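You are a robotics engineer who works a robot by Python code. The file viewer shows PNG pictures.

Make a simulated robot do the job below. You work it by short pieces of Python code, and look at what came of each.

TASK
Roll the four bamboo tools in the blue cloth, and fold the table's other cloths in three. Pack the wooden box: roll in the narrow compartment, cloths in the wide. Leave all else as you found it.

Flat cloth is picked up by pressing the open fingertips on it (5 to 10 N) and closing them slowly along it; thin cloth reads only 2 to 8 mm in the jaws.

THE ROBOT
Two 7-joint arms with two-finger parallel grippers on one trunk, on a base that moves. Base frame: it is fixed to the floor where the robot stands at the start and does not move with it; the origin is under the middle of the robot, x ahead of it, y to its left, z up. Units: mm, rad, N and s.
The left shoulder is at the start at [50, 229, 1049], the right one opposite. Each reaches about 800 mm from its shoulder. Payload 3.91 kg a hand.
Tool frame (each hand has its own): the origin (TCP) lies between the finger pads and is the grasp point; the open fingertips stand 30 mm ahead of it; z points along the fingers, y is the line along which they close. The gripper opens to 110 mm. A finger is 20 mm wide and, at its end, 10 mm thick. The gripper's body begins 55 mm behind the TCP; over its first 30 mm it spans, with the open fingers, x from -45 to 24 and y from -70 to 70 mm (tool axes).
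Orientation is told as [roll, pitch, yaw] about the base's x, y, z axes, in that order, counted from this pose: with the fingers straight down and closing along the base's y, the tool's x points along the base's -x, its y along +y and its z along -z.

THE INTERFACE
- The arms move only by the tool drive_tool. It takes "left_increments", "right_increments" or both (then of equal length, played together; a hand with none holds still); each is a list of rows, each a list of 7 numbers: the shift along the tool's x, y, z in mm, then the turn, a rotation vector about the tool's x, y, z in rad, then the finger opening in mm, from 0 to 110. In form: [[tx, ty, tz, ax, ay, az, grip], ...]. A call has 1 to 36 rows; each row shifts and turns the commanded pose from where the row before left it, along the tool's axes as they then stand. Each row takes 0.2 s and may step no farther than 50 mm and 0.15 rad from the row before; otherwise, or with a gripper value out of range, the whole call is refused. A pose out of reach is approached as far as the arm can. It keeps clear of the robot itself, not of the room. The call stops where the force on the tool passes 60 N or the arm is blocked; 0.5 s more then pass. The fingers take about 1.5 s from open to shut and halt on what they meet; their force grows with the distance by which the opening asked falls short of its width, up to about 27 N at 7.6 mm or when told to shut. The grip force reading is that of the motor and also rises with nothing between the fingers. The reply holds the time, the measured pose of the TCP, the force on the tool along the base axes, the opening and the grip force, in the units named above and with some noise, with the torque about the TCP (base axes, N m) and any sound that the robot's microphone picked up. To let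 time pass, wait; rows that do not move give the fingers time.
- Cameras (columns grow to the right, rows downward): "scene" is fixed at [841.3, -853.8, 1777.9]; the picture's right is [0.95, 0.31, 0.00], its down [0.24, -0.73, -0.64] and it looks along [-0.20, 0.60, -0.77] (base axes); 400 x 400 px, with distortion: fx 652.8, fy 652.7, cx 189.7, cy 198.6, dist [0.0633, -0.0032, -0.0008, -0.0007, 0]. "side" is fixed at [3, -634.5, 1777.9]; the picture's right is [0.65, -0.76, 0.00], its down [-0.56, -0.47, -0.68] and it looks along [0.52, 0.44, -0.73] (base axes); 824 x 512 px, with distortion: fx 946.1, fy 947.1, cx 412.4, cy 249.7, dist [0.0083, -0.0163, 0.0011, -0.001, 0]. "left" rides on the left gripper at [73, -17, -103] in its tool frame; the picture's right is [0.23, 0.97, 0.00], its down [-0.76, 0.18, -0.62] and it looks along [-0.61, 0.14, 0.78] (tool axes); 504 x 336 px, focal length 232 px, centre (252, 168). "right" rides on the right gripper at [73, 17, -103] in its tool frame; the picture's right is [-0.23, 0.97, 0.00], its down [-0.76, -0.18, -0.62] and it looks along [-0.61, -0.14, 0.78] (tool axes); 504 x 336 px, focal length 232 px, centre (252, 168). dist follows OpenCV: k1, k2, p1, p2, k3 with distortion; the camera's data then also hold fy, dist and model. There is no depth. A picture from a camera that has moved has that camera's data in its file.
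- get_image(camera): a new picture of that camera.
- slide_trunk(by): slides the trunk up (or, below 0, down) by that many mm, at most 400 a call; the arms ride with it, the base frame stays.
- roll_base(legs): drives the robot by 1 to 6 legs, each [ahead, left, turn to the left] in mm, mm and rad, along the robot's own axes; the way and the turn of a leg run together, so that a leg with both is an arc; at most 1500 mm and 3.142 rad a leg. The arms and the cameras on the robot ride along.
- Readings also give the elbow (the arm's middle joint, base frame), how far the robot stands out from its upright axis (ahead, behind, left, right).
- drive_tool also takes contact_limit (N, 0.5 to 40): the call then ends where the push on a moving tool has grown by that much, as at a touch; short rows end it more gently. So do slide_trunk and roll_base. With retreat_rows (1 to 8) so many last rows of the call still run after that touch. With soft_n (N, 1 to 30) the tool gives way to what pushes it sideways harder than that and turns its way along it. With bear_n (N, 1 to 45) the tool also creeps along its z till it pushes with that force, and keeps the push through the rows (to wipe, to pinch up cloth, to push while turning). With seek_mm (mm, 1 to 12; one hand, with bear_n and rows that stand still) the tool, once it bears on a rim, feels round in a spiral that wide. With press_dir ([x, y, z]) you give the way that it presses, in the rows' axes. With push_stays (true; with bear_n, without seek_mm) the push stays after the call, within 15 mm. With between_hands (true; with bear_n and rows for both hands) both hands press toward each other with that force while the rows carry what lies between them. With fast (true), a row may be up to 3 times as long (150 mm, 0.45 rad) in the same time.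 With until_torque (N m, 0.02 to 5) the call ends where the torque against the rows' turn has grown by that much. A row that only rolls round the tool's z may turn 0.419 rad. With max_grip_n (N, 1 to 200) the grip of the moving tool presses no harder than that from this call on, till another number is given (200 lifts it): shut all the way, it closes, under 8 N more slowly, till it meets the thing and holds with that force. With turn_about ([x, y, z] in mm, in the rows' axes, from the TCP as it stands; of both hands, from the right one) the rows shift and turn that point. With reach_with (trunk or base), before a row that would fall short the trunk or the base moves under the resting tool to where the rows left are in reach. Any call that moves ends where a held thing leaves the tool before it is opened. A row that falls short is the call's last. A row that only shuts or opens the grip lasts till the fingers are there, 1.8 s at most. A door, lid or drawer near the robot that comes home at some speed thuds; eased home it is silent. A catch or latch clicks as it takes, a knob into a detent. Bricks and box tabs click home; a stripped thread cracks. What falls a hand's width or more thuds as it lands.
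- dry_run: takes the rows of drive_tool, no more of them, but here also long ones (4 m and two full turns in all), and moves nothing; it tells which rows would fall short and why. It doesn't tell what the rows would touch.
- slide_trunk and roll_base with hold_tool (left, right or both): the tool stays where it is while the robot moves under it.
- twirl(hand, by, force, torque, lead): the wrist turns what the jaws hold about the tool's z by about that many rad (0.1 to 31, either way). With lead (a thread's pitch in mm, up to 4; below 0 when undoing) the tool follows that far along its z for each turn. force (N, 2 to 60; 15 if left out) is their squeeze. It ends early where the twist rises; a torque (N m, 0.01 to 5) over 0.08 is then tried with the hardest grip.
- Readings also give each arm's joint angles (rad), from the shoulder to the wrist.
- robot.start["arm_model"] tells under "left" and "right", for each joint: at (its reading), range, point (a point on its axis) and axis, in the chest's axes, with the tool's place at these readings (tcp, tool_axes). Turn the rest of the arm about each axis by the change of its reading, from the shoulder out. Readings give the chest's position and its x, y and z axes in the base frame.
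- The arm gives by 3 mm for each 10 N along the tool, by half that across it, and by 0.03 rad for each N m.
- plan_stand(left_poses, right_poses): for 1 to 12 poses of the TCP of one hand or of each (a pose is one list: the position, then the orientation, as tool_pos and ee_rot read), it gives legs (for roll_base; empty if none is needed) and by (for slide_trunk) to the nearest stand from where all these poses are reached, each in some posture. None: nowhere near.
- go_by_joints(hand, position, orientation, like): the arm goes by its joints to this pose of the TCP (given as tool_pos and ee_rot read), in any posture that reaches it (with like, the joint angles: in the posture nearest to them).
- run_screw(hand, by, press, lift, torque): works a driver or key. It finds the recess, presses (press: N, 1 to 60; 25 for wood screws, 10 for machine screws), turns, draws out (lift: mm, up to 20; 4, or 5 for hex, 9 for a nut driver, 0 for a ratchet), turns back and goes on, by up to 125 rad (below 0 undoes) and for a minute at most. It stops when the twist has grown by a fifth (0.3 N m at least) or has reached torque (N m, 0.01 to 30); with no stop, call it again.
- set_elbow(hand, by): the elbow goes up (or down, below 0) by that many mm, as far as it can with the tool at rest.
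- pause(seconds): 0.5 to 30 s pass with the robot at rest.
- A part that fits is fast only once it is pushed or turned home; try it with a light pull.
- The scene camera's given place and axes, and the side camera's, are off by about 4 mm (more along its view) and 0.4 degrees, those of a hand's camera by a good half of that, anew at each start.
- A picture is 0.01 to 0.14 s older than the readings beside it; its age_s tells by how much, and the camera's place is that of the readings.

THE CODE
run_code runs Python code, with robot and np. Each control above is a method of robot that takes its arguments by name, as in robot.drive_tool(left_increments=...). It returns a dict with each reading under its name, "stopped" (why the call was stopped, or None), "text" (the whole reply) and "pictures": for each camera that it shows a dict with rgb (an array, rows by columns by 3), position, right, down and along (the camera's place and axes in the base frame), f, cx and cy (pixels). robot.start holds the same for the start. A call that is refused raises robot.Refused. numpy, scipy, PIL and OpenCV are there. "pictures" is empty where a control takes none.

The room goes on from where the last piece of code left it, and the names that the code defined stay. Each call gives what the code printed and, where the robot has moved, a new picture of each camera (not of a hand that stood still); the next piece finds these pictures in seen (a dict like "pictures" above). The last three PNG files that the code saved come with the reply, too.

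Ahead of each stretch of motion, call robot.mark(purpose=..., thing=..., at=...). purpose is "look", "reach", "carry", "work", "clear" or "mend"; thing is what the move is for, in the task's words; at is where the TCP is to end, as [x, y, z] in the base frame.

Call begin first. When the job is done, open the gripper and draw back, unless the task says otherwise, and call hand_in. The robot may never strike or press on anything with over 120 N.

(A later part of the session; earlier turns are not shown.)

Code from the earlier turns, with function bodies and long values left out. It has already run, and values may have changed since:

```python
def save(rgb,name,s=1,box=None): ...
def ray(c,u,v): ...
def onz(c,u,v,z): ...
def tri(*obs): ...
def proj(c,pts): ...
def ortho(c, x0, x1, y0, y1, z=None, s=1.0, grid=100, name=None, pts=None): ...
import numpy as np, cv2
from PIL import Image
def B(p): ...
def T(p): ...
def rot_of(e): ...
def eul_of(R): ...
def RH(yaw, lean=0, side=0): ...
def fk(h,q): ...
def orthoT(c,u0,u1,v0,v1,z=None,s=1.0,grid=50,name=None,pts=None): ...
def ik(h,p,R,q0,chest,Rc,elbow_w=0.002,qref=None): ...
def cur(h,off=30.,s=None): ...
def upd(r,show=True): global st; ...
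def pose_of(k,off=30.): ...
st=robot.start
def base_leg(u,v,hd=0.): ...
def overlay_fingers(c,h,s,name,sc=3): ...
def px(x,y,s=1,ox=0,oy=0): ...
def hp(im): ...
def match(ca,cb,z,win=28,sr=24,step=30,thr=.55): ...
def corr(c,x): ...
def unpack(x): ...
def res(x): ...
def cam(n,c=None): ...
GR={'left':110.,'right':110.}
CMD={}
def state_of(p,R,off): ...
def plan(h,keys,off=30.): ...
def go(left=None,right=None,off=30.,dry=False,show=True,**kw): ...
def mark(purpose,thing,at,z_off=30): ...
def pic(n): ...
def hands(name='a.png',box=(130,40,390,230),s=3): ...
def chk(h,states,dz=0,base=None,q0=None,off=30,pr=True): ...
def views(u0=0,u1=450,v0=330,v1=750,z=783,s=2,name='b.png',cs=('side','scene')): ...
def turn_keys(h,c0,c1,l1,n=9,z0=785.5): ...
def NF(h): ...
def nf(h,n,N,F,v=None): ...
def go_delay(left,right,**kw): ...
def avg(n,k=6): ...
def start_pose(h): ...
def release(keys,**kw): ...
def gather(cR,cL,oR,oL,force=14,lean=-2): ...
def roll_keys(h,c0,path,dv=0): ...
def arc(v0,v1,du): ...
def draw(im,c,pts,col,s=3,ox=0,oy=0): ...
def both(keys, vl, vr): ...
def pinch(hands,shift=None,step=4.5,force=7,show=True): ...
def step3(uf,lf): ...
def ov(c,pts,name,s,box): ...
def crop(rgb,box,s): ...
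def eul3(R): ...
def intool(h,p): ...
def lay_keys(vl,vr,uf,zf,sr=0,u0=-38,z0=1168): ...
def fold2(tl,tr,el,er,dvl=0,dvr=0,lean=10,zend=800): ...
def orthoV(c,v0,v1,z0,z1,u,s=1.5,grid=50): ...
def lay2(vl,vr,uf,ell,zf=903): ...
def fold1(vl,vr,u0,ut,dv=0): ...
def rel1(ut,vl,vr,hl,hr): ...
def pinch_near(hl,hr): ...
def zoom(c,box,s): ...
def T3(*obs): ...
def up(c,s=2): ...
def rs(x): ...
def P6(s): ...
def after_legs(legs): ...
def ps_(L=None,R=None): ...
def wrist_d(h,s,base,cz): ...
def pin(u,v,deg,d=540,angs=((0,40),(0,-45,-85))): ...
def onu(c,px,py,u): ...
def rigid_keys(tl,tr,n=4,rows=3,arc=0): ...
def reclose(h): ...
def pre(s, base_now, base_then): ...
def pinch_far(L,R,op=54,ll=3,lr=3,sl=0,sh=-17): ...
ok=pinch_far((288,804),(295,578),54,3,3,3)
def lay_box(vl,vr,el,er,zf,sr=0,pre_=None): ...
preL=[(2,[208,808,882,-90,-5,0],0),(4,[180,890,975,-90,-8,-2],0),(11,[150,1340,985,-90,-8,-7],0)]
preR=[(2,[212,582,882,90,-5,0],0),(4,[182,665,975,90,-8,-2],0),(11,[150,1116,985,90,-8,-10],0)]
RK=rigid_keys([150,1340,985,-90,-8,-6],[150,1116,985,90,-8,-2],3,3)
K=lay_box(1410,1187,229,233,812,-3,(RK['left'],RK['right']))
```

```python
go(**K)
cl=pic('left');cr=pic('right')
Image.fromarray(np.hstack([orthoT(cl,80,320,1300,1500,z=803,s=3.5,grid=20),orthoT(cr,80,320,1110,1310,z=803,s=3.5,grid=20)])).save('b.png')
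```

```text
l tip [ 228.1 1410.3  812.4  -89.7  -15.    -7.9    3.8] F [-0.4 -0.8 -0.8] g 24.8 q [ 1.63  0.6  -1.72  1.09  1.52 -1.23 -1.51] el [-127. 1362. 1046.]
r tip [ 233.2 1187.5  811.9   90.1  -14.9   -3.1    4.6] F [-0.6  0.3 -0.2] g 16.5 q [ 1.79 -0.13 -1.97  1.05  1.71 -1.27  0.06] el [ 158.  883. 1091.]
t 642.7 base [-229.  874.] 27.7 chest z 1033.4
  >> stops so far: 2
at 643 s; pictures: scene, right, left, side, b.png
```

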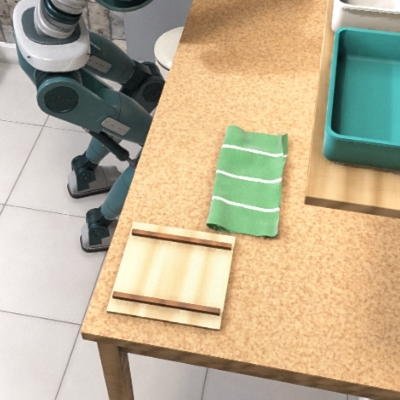

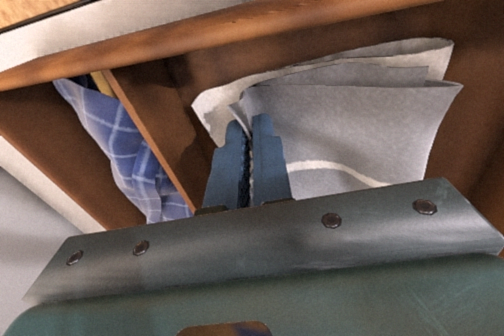

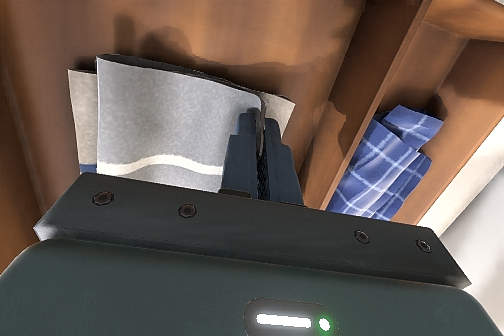

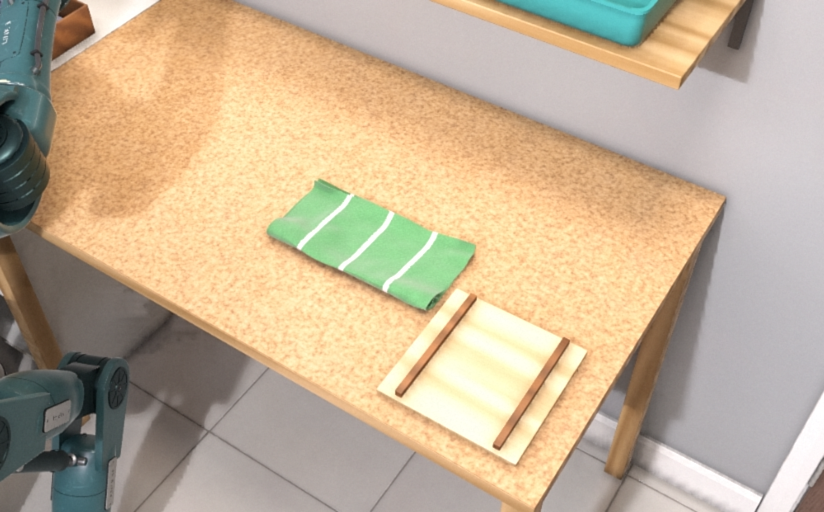

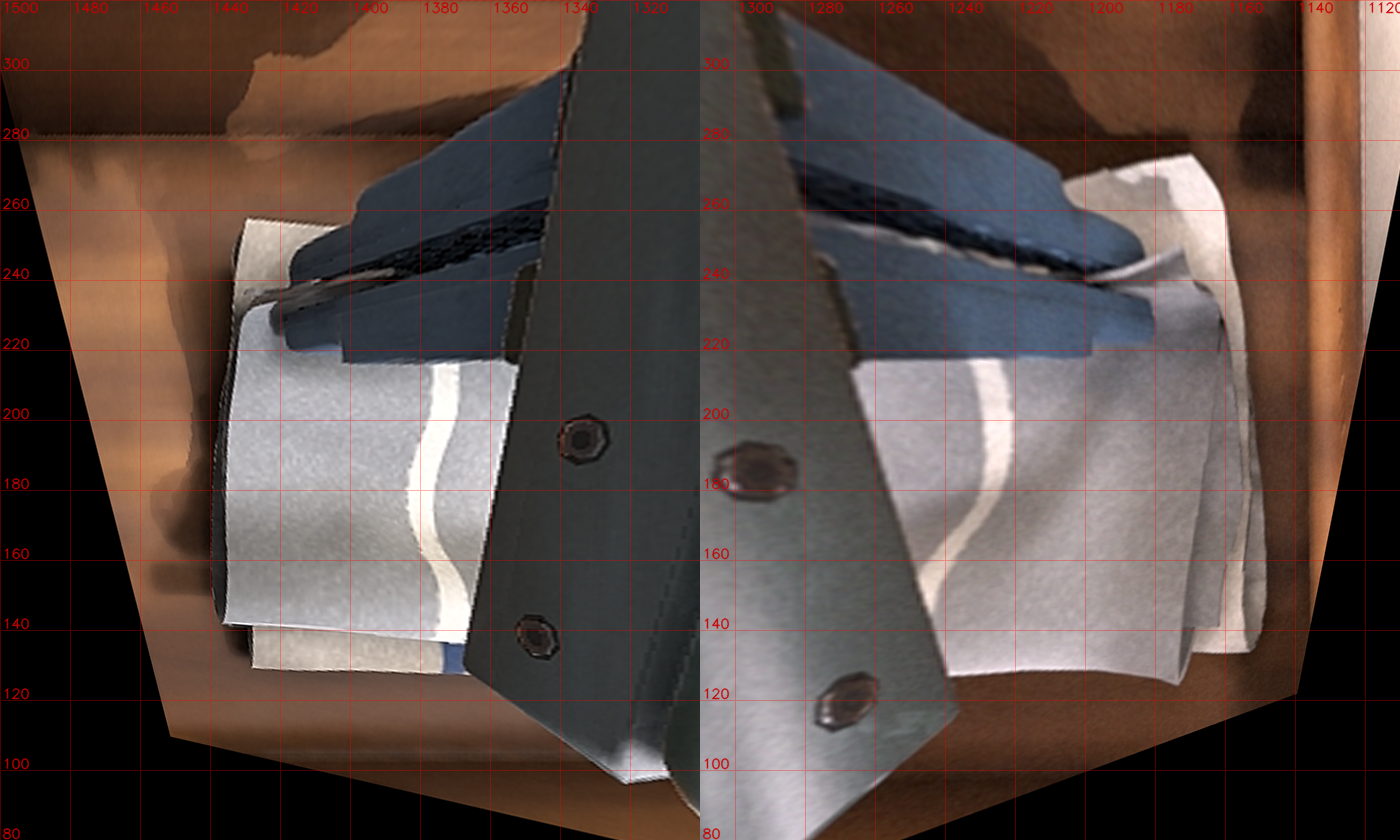

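```python
mark('clear','gray cloth',[232,1165,900])
release({'left':[(4,[245,1410,812,-90,-11,-8],42),(1,None,42)],'right':[(4,[249,1187,812,90,-10,-3],40),(1,None,40)]})
go(left=[(2,[246,1410,842,-90,-11,-7],44),(3,[232,1385,905,-90,-8,-4],54)],right=[(2,[250,1187,842,90,-9,-2],42),(3,[232,1165,900,90,-5,0],54)])
cl=pic('left');cr=pic('right')
Image.fromarray(np.vstack([orthoT(c,80,420,1110,1520,z=808,s=2,grid=20) for c in (cl,cr)])).save('b.png')
```

```text
l tip [ 245.6 1409.8  812.4  -89.9  -11.    -8.    42. ] F [-0.4 -0.1 -0.2] g 0.1 q [ 1.62  0.46 -1.72  0.87  1.56 -1.31 -1.61] el [ -93. 1336. 1044.]
r tip [ 249.3 1187.2  811.9   89.8  -10.1   -2.8   39.7] F [-0.8 -0.2 -0.8] g 0.1 q [ 1.74 -0.13 -1.93  0.91  1.77 -1.31 -0.07] el [ 159.  884. 1078.]
t 644.0 base [-229.  874.] 27.7 chest z 1033.4
  >> stops so far: 2
l tip [ 231.6 1385.7  905.4  -90.    -8.    -3.8   54.2] F [-0.3 -0.1 -0.5] g 0.1 q [ 1.78  0.45 -1.68  0.87  1.67 -1.53 -1.63] el [ -95. 1332. 1089.]
r tip [ 231.5 1164.9  900.5   90.2   -5.2   -0.    53.5] F [-0.3 -0.4 -0.9] g 0.1 q [ 1.89 -0.09 -1.84  0.94  1.91 -1.52 -0.11] el [ 158.  869. 1123.]
t 645.6 base [-229.  874.] 27.7 chest z 1032.9
  >> stops so far: 2
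at 646 s; pictures: scene, right, left, side, b.png
```

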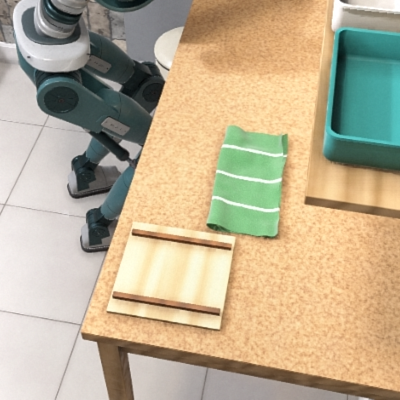

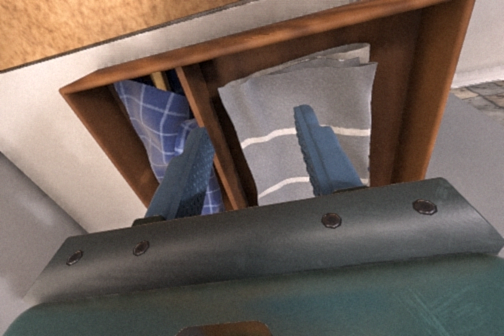

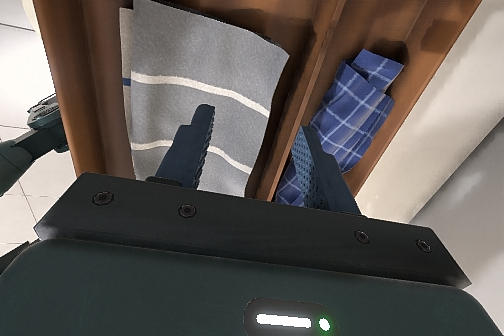

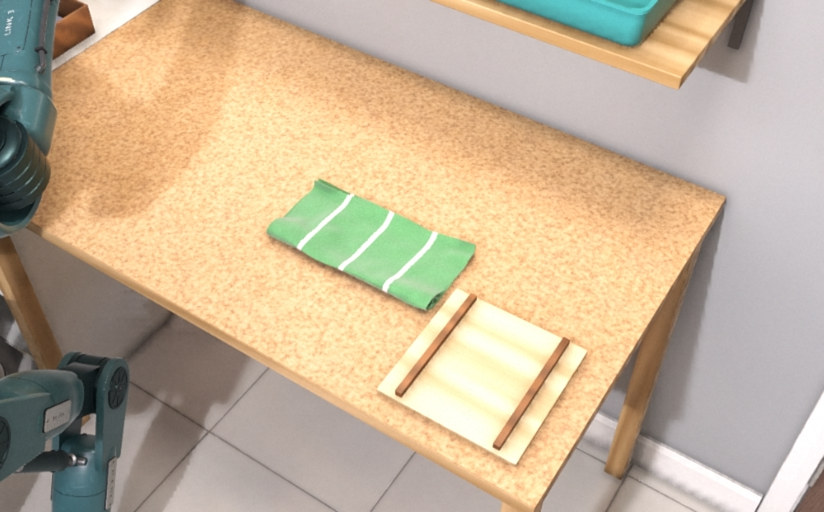

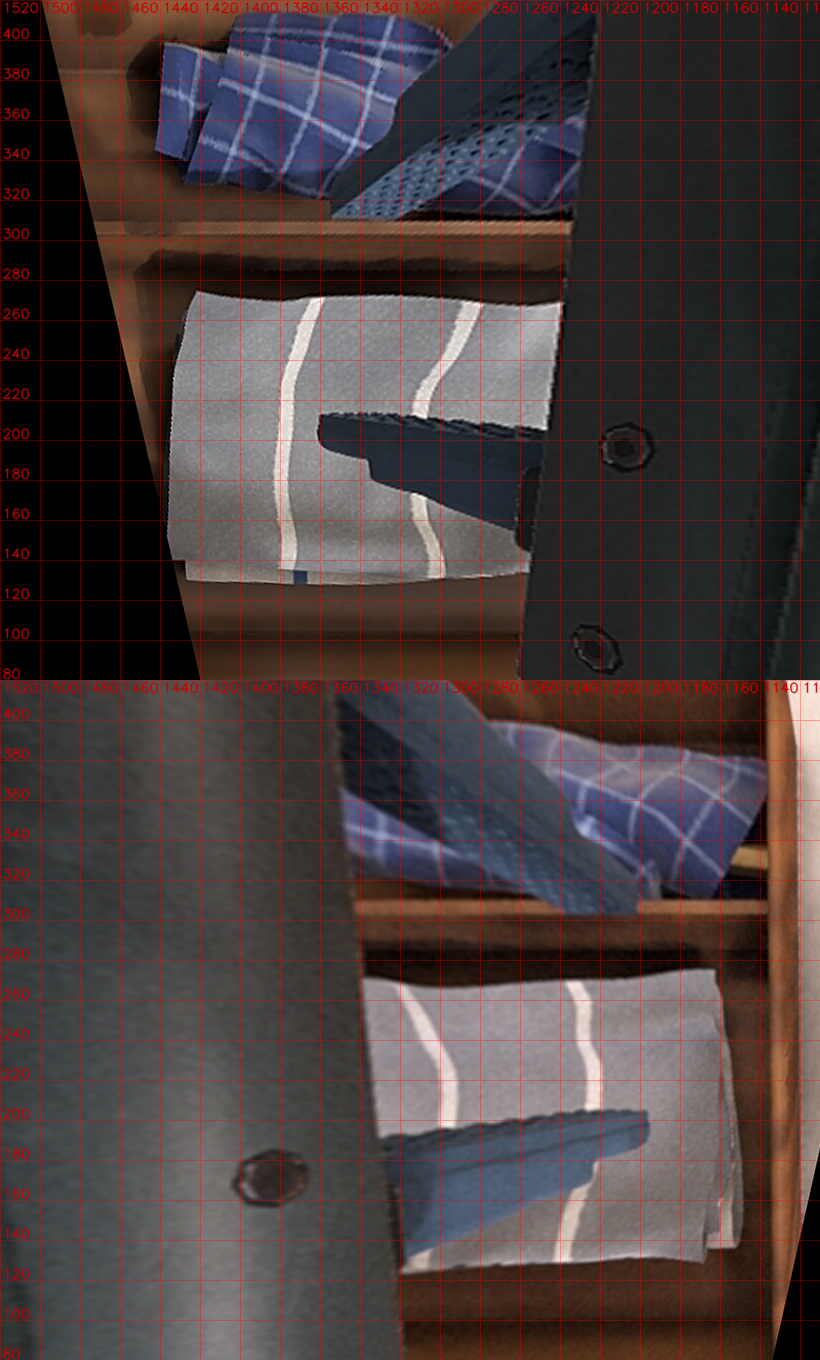

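```python
bn=(-229,874,27.7);bt=(-231,595,0)
L=pre([290,512,843,-90,2,2],bn,bt);R_=pre([290,285,843,90,3,0],bn,bt)
print(np.round(L),np.round(R_))
KL=[(6,[250,1130,892,-74,-4,0],54),(4,L,54)];KR=[(6,[300,940,866,106,-1,0],54),(4,R_,54)]
mark('reach','green cloth',[290,285,843])
go(left=KL,right=KR,show=False)
upd(robot.roll_base(legs=[base_leg(*bt)]));CMD.clear()
cl=avg('left',3);cr=avg('right',3)
Image.fromarray(np.hstack([orthoT(cl,150,360,410,570,z=788,s=4,grid=20),orthoT(cr,150,360,220,380,z=788,s=4,grid=20)])).save('b.png')
```

```text
[ 271. 1043.  843.  -62.    1.    3.] [376. 842. 843. 118.   3.   1.]
l tip [287.6 515.2 841.1 -90.4   1.9   1.9  54.2] F [-0.8  0.2 -0.8] g 0.0 q [ 1.7  -0.13 -1.7   0.89  1.81 -1.52 -0.57] el [ 120.  767. 1068.]
r tip [286.1 287.8 842.2  89.5   2.9   0.1  53.5] F [-1.  -0.2 -1.3] g 0.0 q [ 1.85  0.82 -1.92  1.4   1.81 -1.51 -1.04] el [  29.  154. 1088.]
t 651.5 base [-236.  599.] -0.8 chest z 1032.0
  >> stops so far: 2
at 651 s; pictures: scene, right, left, side, b.png
```

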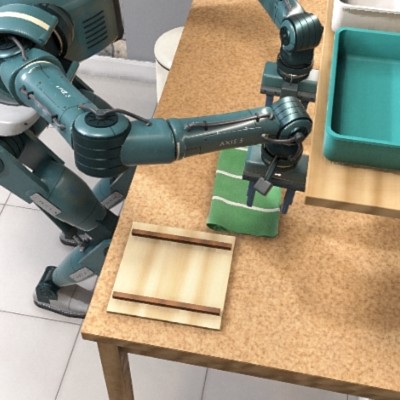

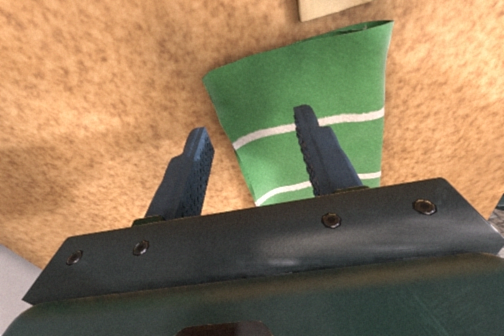

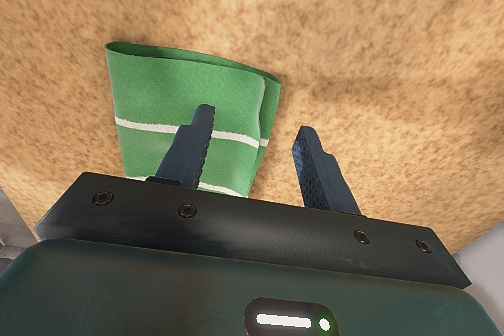

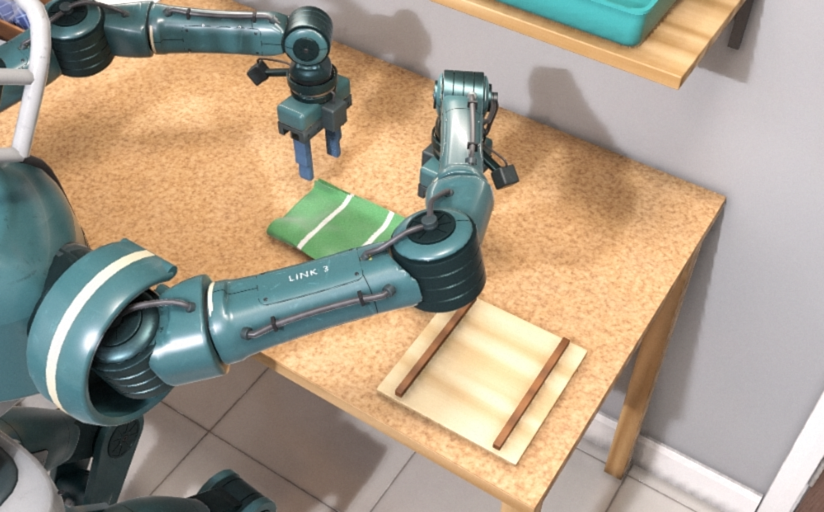

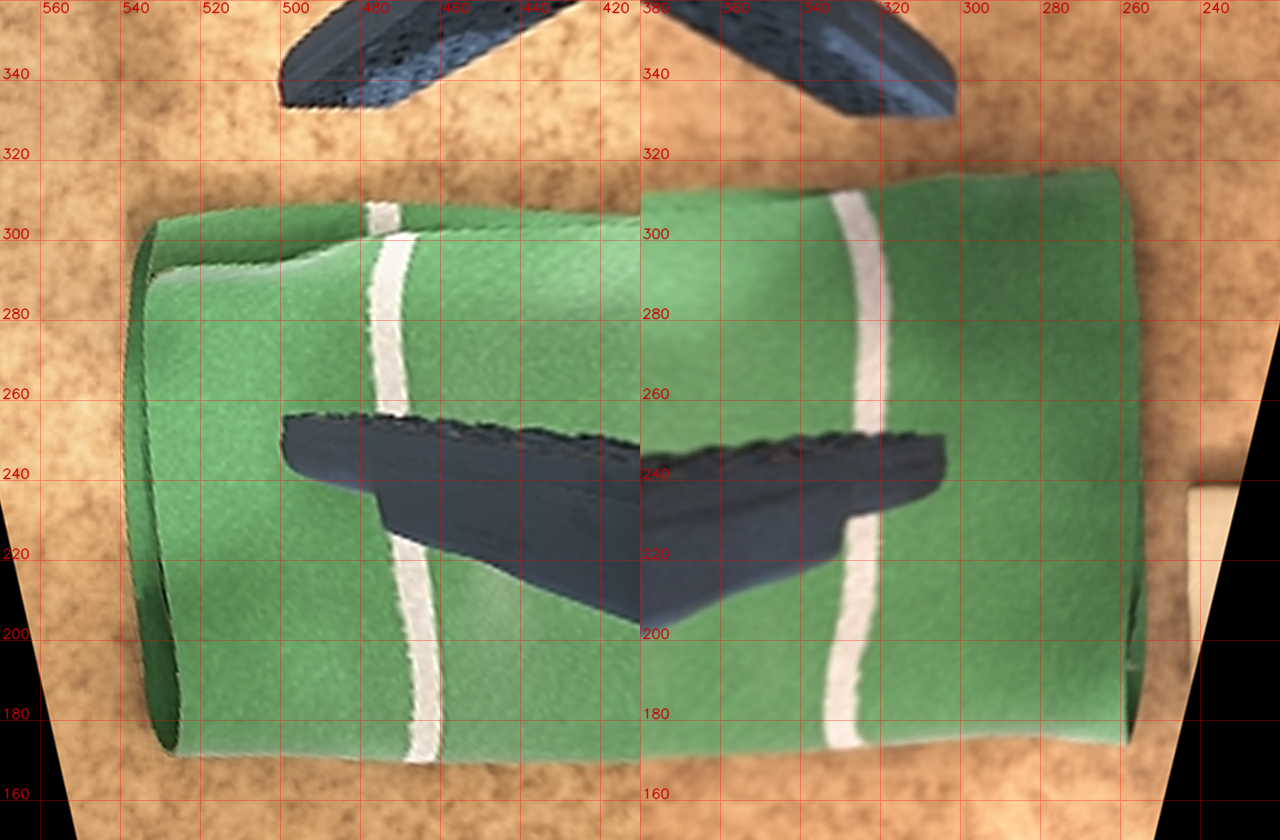

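```python
mark('reach','green cloth',[291,282,786])
ok=pinch_far((286,510),(291,282),54,3,3,0)
print(ok)
if ok:
    mark('carry','green cloth',[254,284,828])
    go(left=[(4,[252,511,828,-90,-2,0],0)],right=[(4,[254,284,828,90,-2,0],0)])
hands('a.png',box=(130,30,390,230),s=3)
```

```text
l tip [285.4 510.1 783.7 -90.    2.7   0.   54. ] F [-0.6  0.2  6.8] g 0.1 q [ 1.59 -0.18 -1.74  0.81  1.74 -1.48 -0.58] el [ 117.  749. 1034.]
r tip [291.1 281.9 784.8  90.    2.3   0.1  53.5] F [-1.4 -1.7  9.9] g 0.1 q [ 1.73  0.82 -1.92  1.37  1.75 -1.4  -1.06] el [  34.  155. 1062.]
t 653.7 base [-236.  599.] -0.8 chest z 1032.4
  >> stops so far: 2
l tip [268.8 509.5 784.6 -90.2   2.9   0.2   8.8] F [ 1.1 -2.   7.3] g 22.9 q [ 1.6  -0.14 -1.73  0.93  1.74 -1.48 -0.51] el [ 121.  763. 1036.]
r tip [275.9 283.  786.3  90.1   2.7  -0.1   7.3] F [2.4 1.2 7. ] g 15.5 q [ 1.74  0.86 -1.92  1.45  1.74 -1.41 -1.03] el [  25.  146. 1063.]
t 656.5 base [-236.  599.] -0.8 chest z 1032.1
  >> stops so far: 2
True
l tip [251.8 511.2 827.3 -90.   -1.8   0.    8.8] F [-0.4 -0.  -1.2] g 23.3 q [ 1.69 -0.06 -1.7   1.16  1.7  -1.49 -0.35] el [ 123.  786. 1066.]
r tip [252.3 283.5 825.9  90.   -1.9  -0.    3.8] F [-0.4  0.3 -1.2] g 5.5 q [ 1.83  0.98 -1.88  1.66  1.69 -1.44 -0.93] el [  -6.  122. 1075.]
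t 658.0 base [-236.  599.] -0.8 chest z 1032.0
  >> stops so far: 2
at 658 s; pictures: scene, right, left, side, a.png
```

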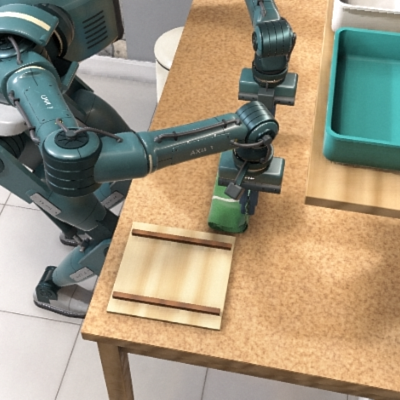

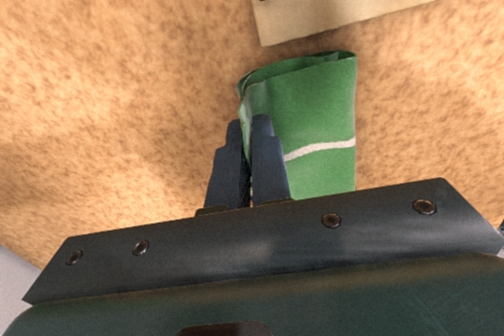

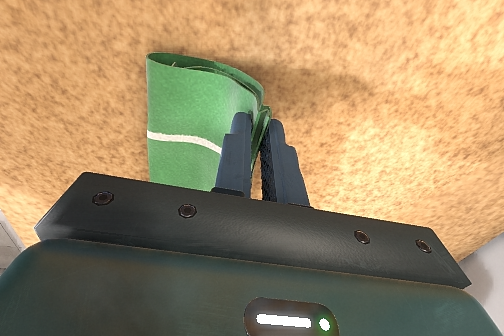

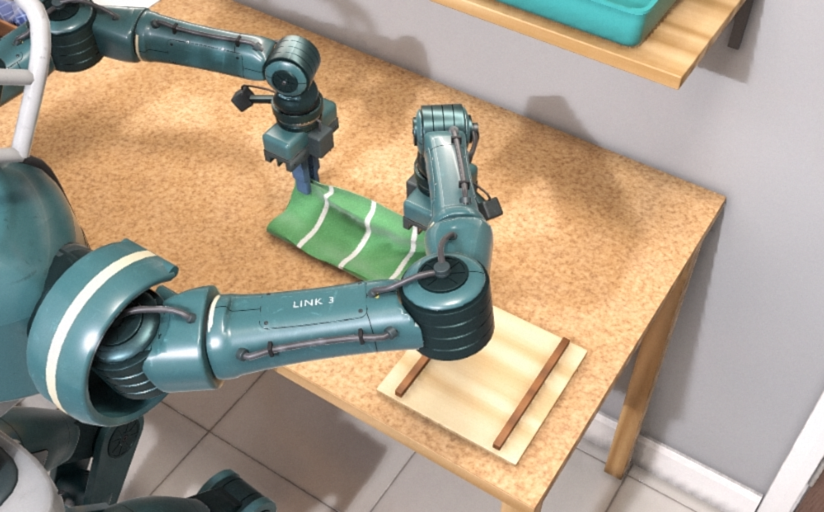

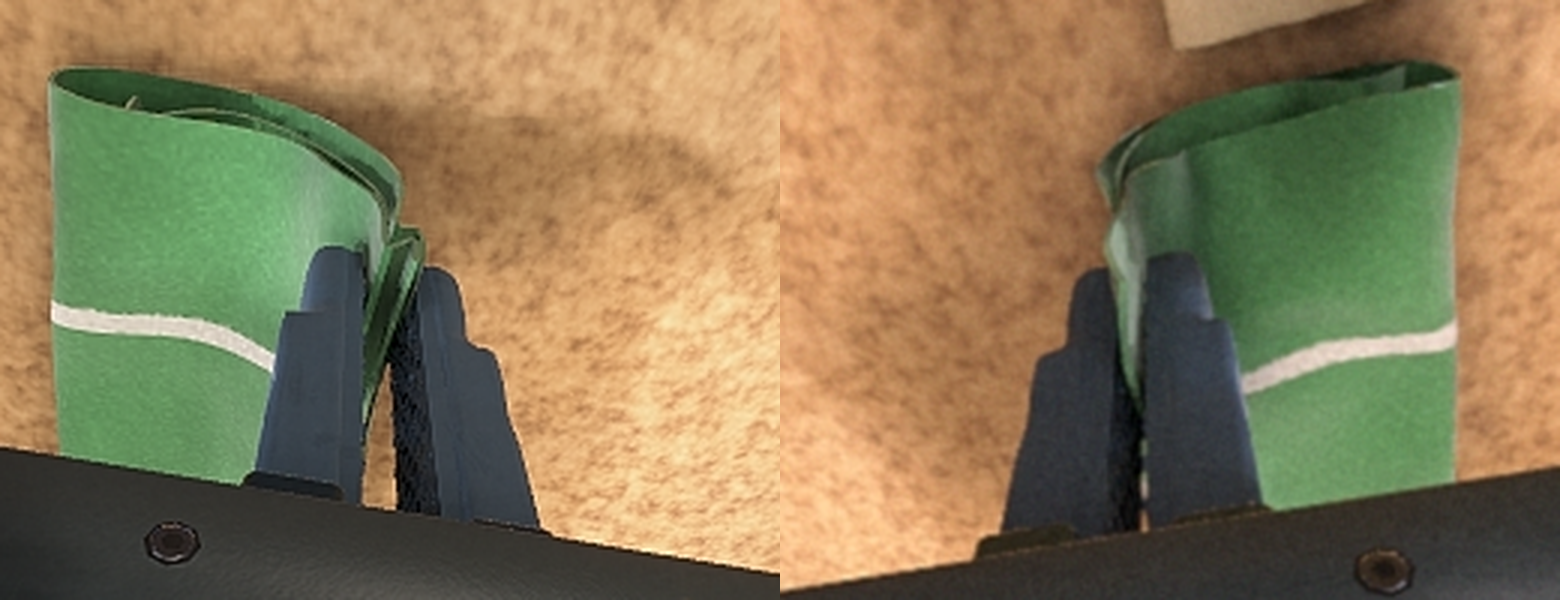

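```python
upd(robot.drive_tool(right_increments=[[0,0,0,0,0,0,3.4]]+[[0,0,0,0,0,0,0.]]*2));GR['right']=0.
hands('a.png',box=(130,30,390,230),s=3)
```

```text
l tip [251.6 511.1 827.2 -90.   -1.8   0.    8.8] F [-0.3  0.  -0.9] g 23.3 q [ 1.69 -0.06 -1.7   1.16  1.7  -1.49 -0.35] el [ 123.  786. 1066.]
r tip [252.1 283.4 826.3  90.   -1.8  -0.    3.8] F [-0.4  0.2 -0.9] g 5.8 q [ 1.83  0.98 -1.88  1.66  1.69 -1.44 -0.93] el [  -6.  122. 1075.]
t 663.6 base [-236.  599.] -0.8 chest z 1032.0
  >> stops so far: 2
at 664 s; pictures: scene, side, a.png
```

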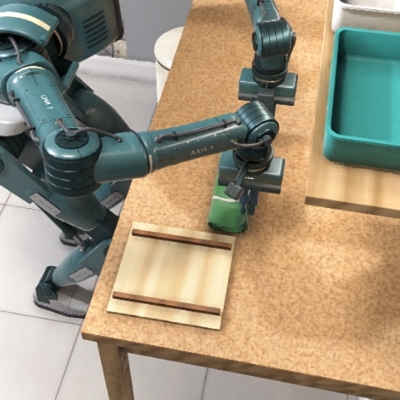

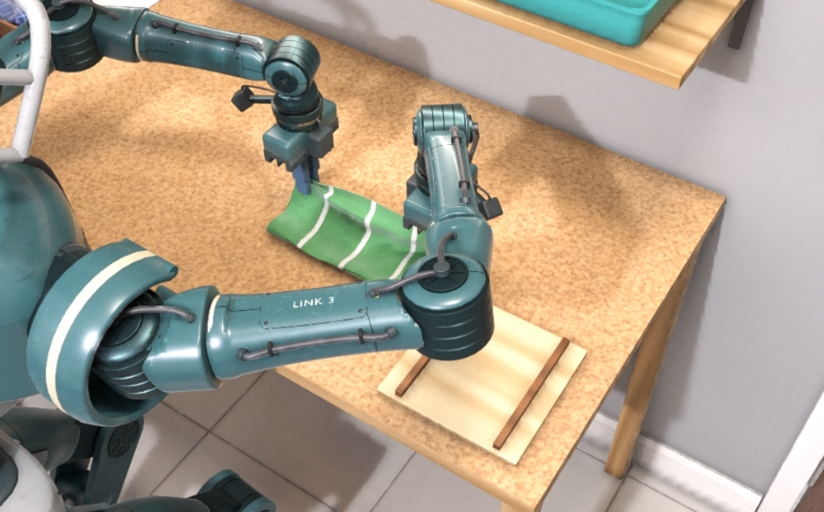

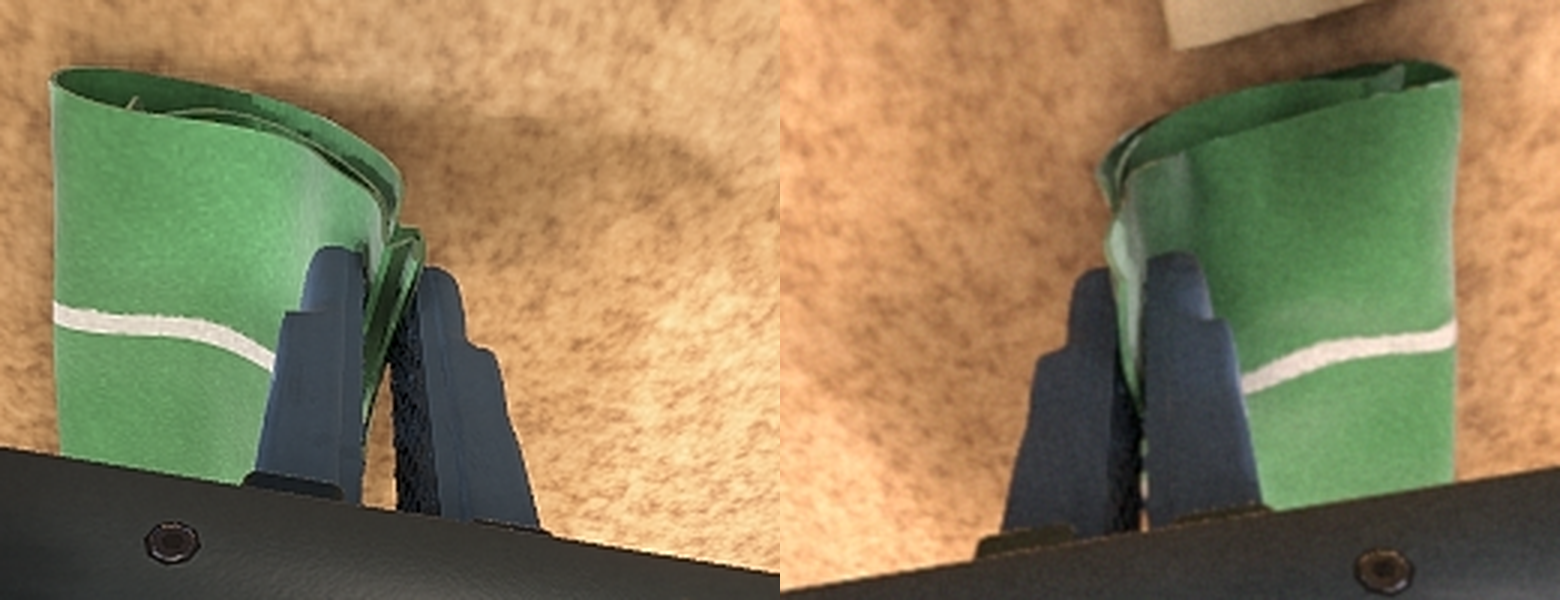

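```python
mark('carry','green cloth',[178,363,912])
go(left=[(2,[210,516,878,-90,-5,0],0),(4,[178,590,912,-90,-8,-2],0)],right=[(2,[212,289,878,90,-5,0],0),(4,[178,364,912,90,-8,0],0)])
hands('a.png',box=(100,0,400,230),s=3)
```

```text
l tip [177.8 590.3 912.2 -90.2  -8.1  -2.2   8.8] F [-0.9 -0.2 -0.5] g 22.9 q [ 1.91  0.24 -1.63  1.74  1.76 -1.57 -0.07] el [ 106.  879. 1133.]
r tip [177.6 363.5 912.2  90.   -7.9  -0.1   3.8] F [-0.7 -0.  -1.1] g 5.6 q [ 2.04  1.   -1.79  2.06  1.76 -1.54 -0.55] el [ -25.  117. 1111.]
t 665.4 base [-236.  599.] -0.8 chest z 1031.8
  >> stops so far: 2
at 666 s; pictures: scene, right, left, side, a.png
```

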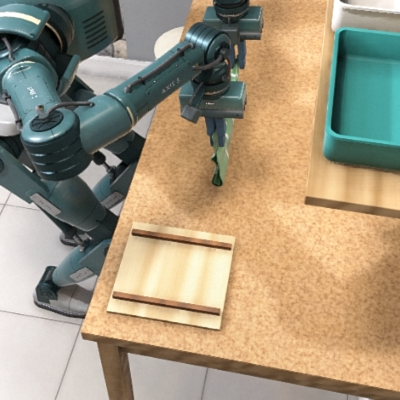

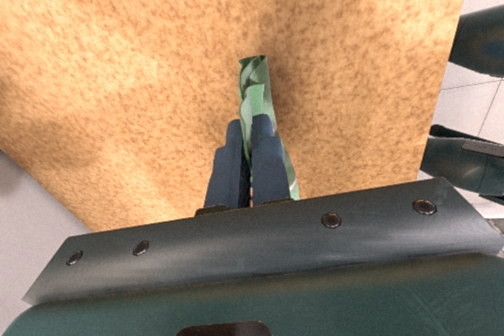

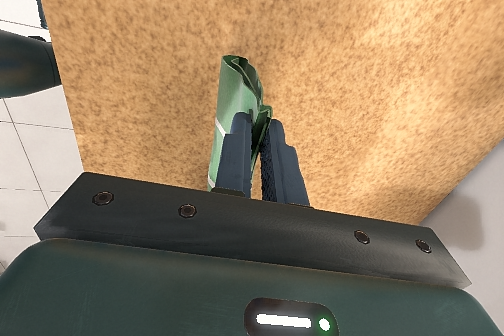

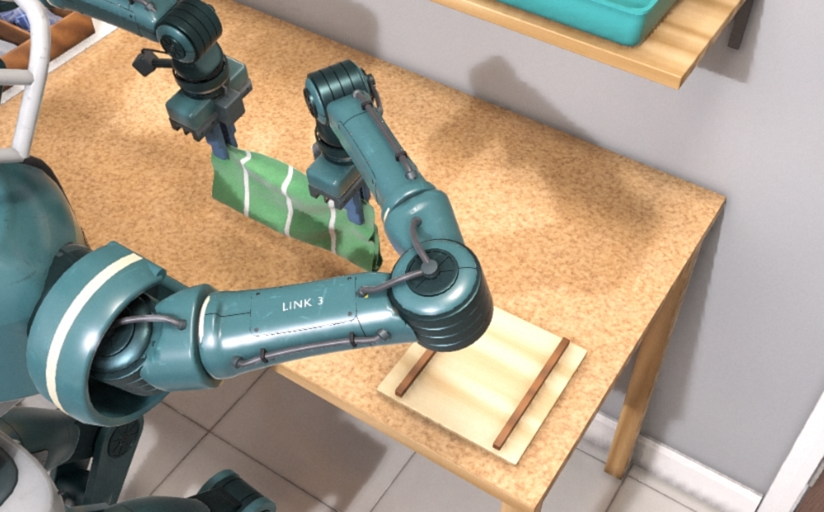

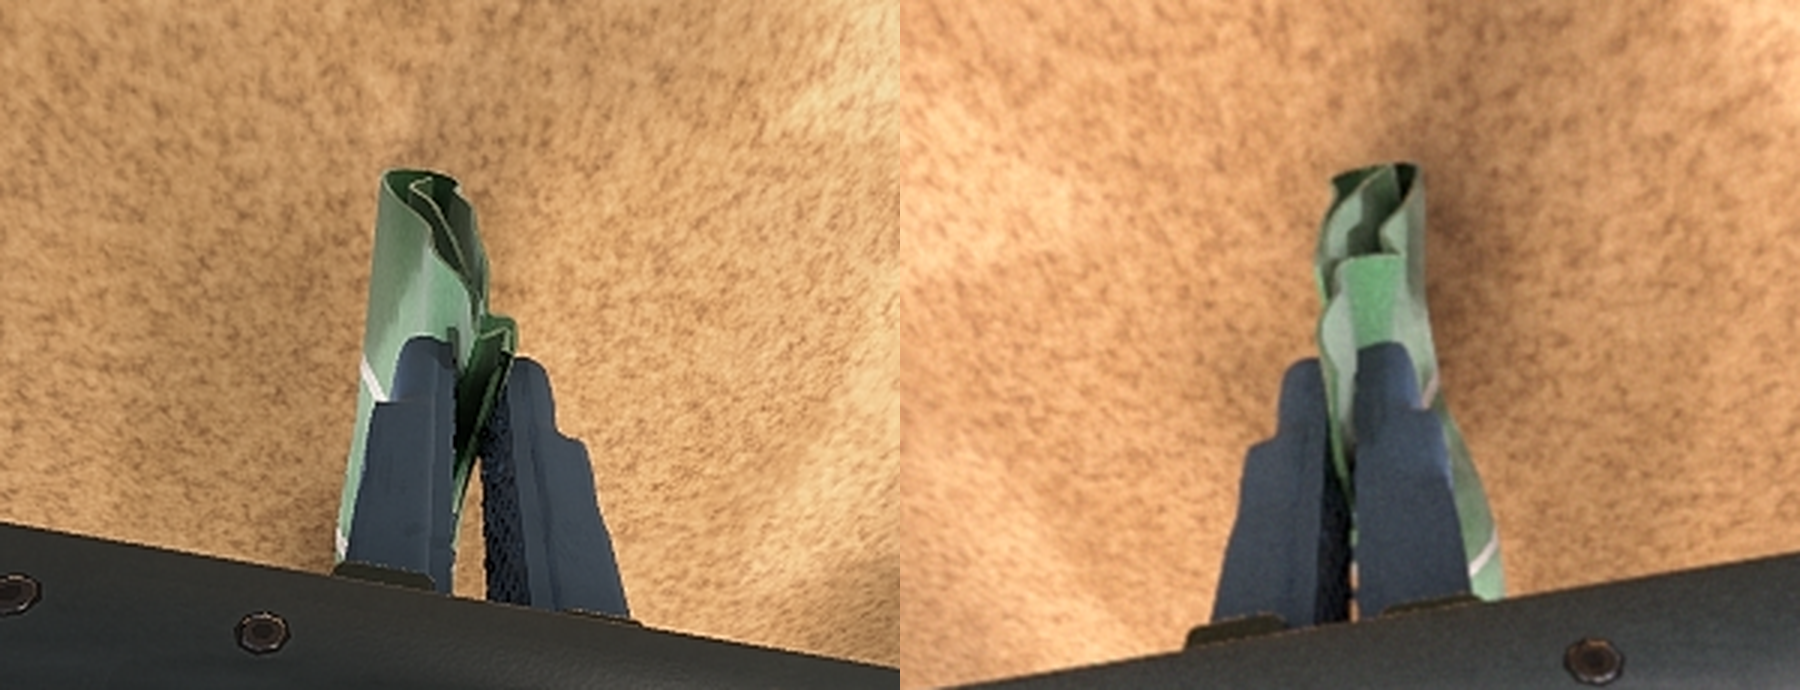

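```python
mark('carry','green cloth',[245,860,912])
upd(robot.roll_base(legs=[base_leg(-231,870,28)]));CMD.clear()
a=cur('left');b_=cur('right')
d=a[:2]-b_[:2];d/=np.linalg.norm(d)
up_L=[(3,[*(a[:2]+8*d),985,*a[3:6]],0)];up_R=[(3,[*(b_[:2]+8*d),985,*b_[3:6]],0)]
hands('a.png',box=(100,0,400,230),s=3)
```

```text
l tip [ 139.3 1058.5  911.9  -62.1   -6.1   -5.7    8.6] F [-0.2 -0.6 -0.4] g 22.4 q [ 1.91  0.24 -1.63  1.74  1.76 -1.57 -0.06] el [ -60. 1282. 1132.]
r tip [245.4 858.5 911.6 117.7  -6.8  -3.8   3.8] F [-0.5  0.1 -1. ] g 5.3 q [ 2.04  1.   -1.79  2.06  1.76 -1.54 -0.55] el [ 182.  546. 1111.]
t 669.3 base [-231.  874.] 27.4 chest z 1031.7
  >> stops so far: 2
at 670 s; pictures: scene, right, left, side, a.png
```

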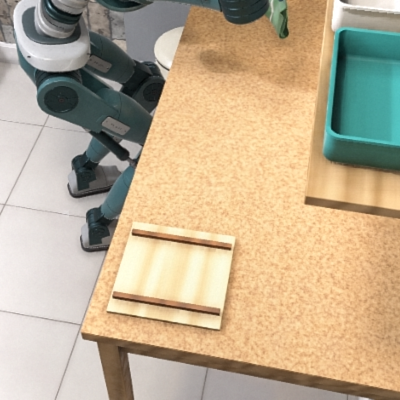

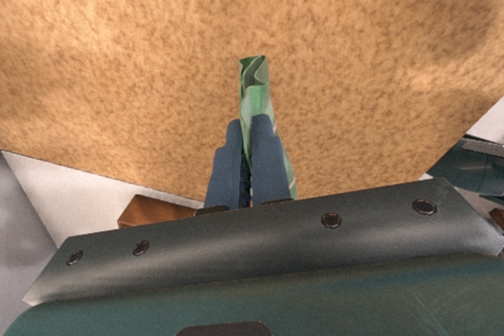

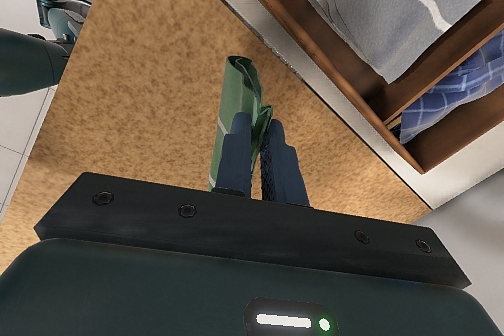

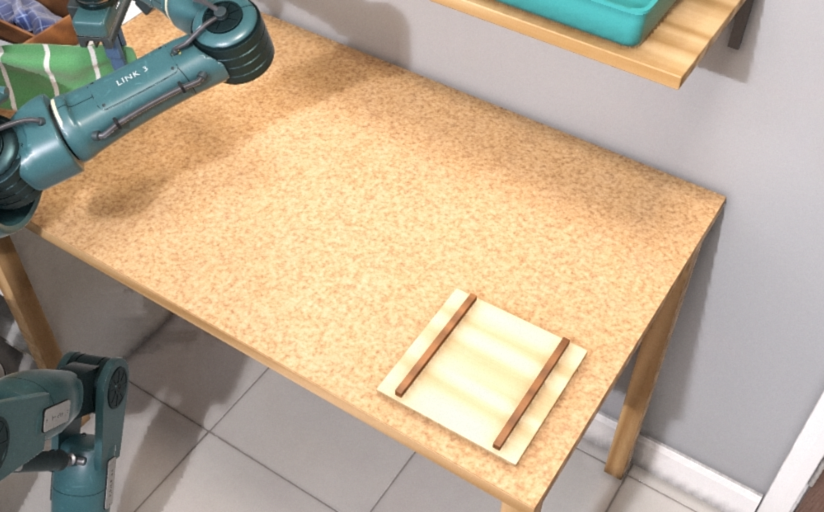

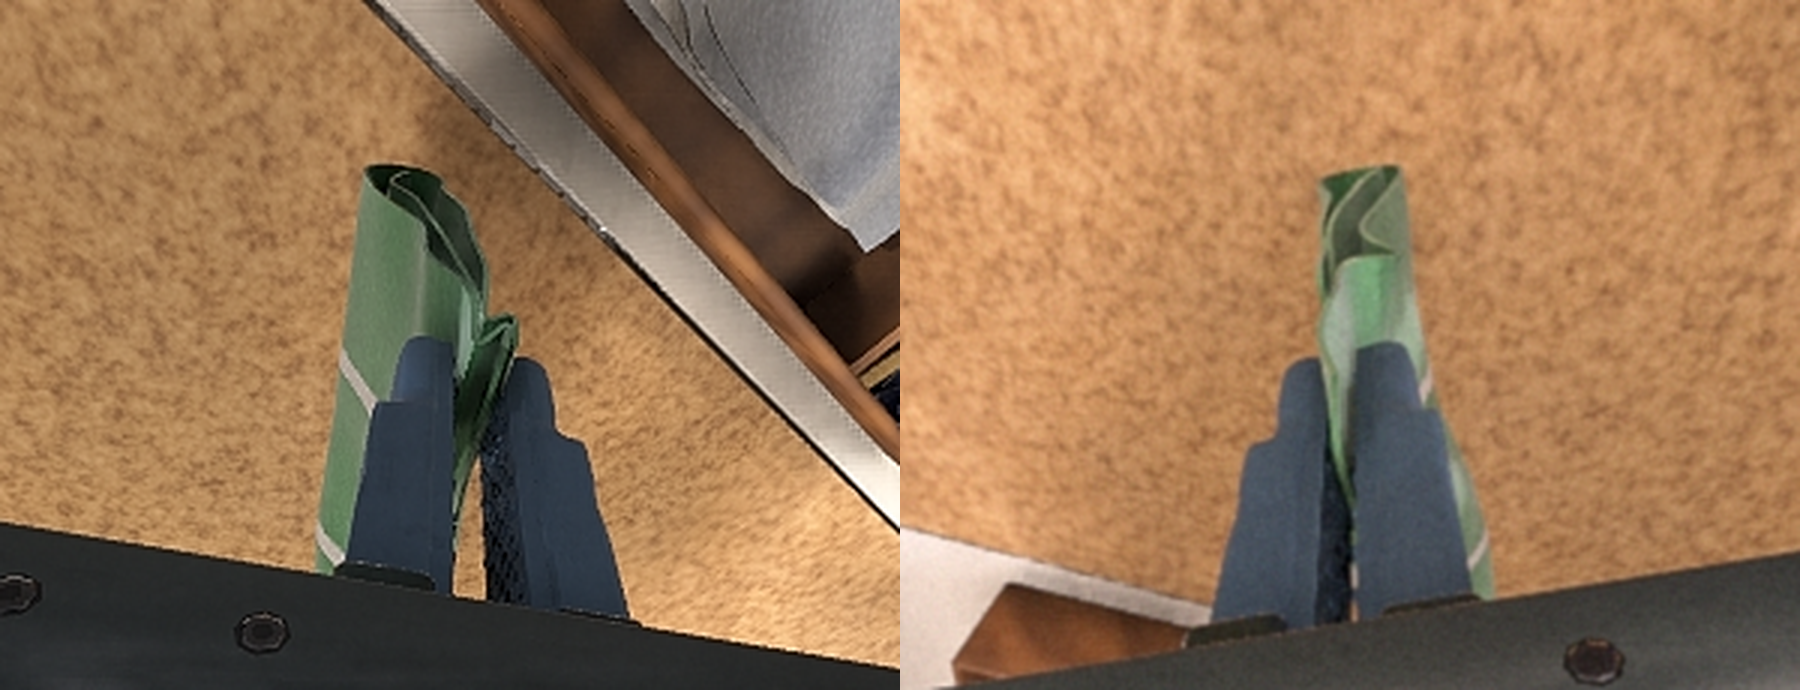

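```python
mark('carry','green cloth',[231,1186,822])
def pair(mu,mv,ang,z,sp=226):
    d=np.array([-np.sin(np.radians(ang)),np.cos(np.radians(ang))])*sp/2
    return [mu+d[0],mv+d[1],z],[mu-d[0],mv-d[1],z]
PL=[];PR=[]
for n,(mu,mv,ang,z) in ((3,(184,982,22,975)),(4,(165,1105,9,992)),(3,(150,1228,1,994))):
    l_,r_=pair(mu,mv,ang,z)
    PL.append((n,[*l_,-90+ang,-7,-6],0));PR.append((n,[*r_,90+ang,-7,-3],0))
K=lay_box(1410,1185,227,231,822,-3,(PL,PR))
r=go(**K,dry=True)
```

```text
24 rows, max step 46.7 0.062
every row is in reach
at 670 s; pictures: scene, side
```

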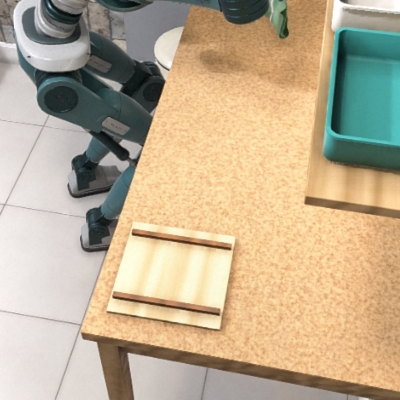

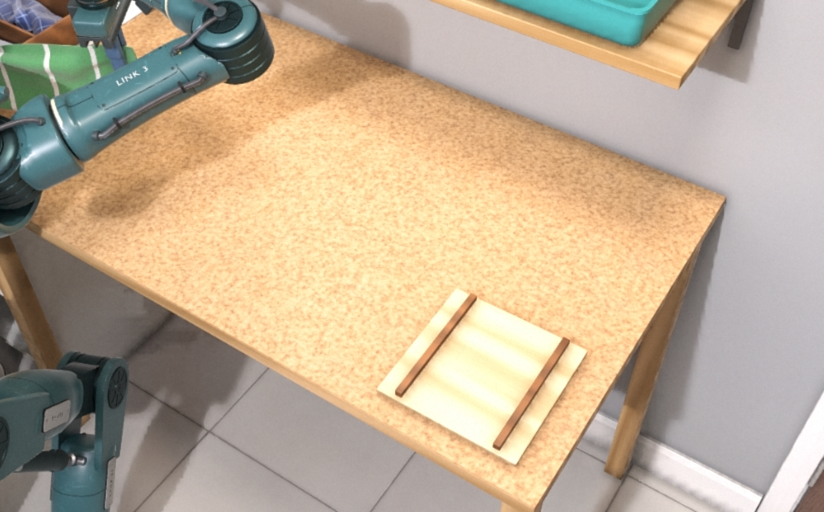

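```python
go(**K)
cl=pic('left');cr=pic('right')
Image.fromarray(np.hstack([orthoT(cl,80,320,1300,1500,z=815,s=3.5,grid=20),orthoT(cr,80,320,1110,1310,z=815,s=3.5,grid=20)])).save('b.png')
```

```text
l tip [ 226.9 1410.6  822.   -89.9  -15.    -8.1    8.6] F [-0.3 -0.4 -0.7] g 22.7 q [ 1.61  0.61 -1.65  1.11  1.47 -1.28 -1.5 ] el [-129. 1365. 1042.]
r tip [ 230.9 1185.7  821.7   90.1  -14.9   -3.2    3.8] F [-0.3 -0.3 -0.7] g 5.2 q [ 1.81 -0.12 -1.96  1.08  1.71 -1.29  0.07] el [ 160.  880. 1097.]
t 675.1 base [-231.  875.] 27.4 chest z 1033.1
  >> stops so far: 2
at 675 s; pictures: scene, right, left, side, b.png
```

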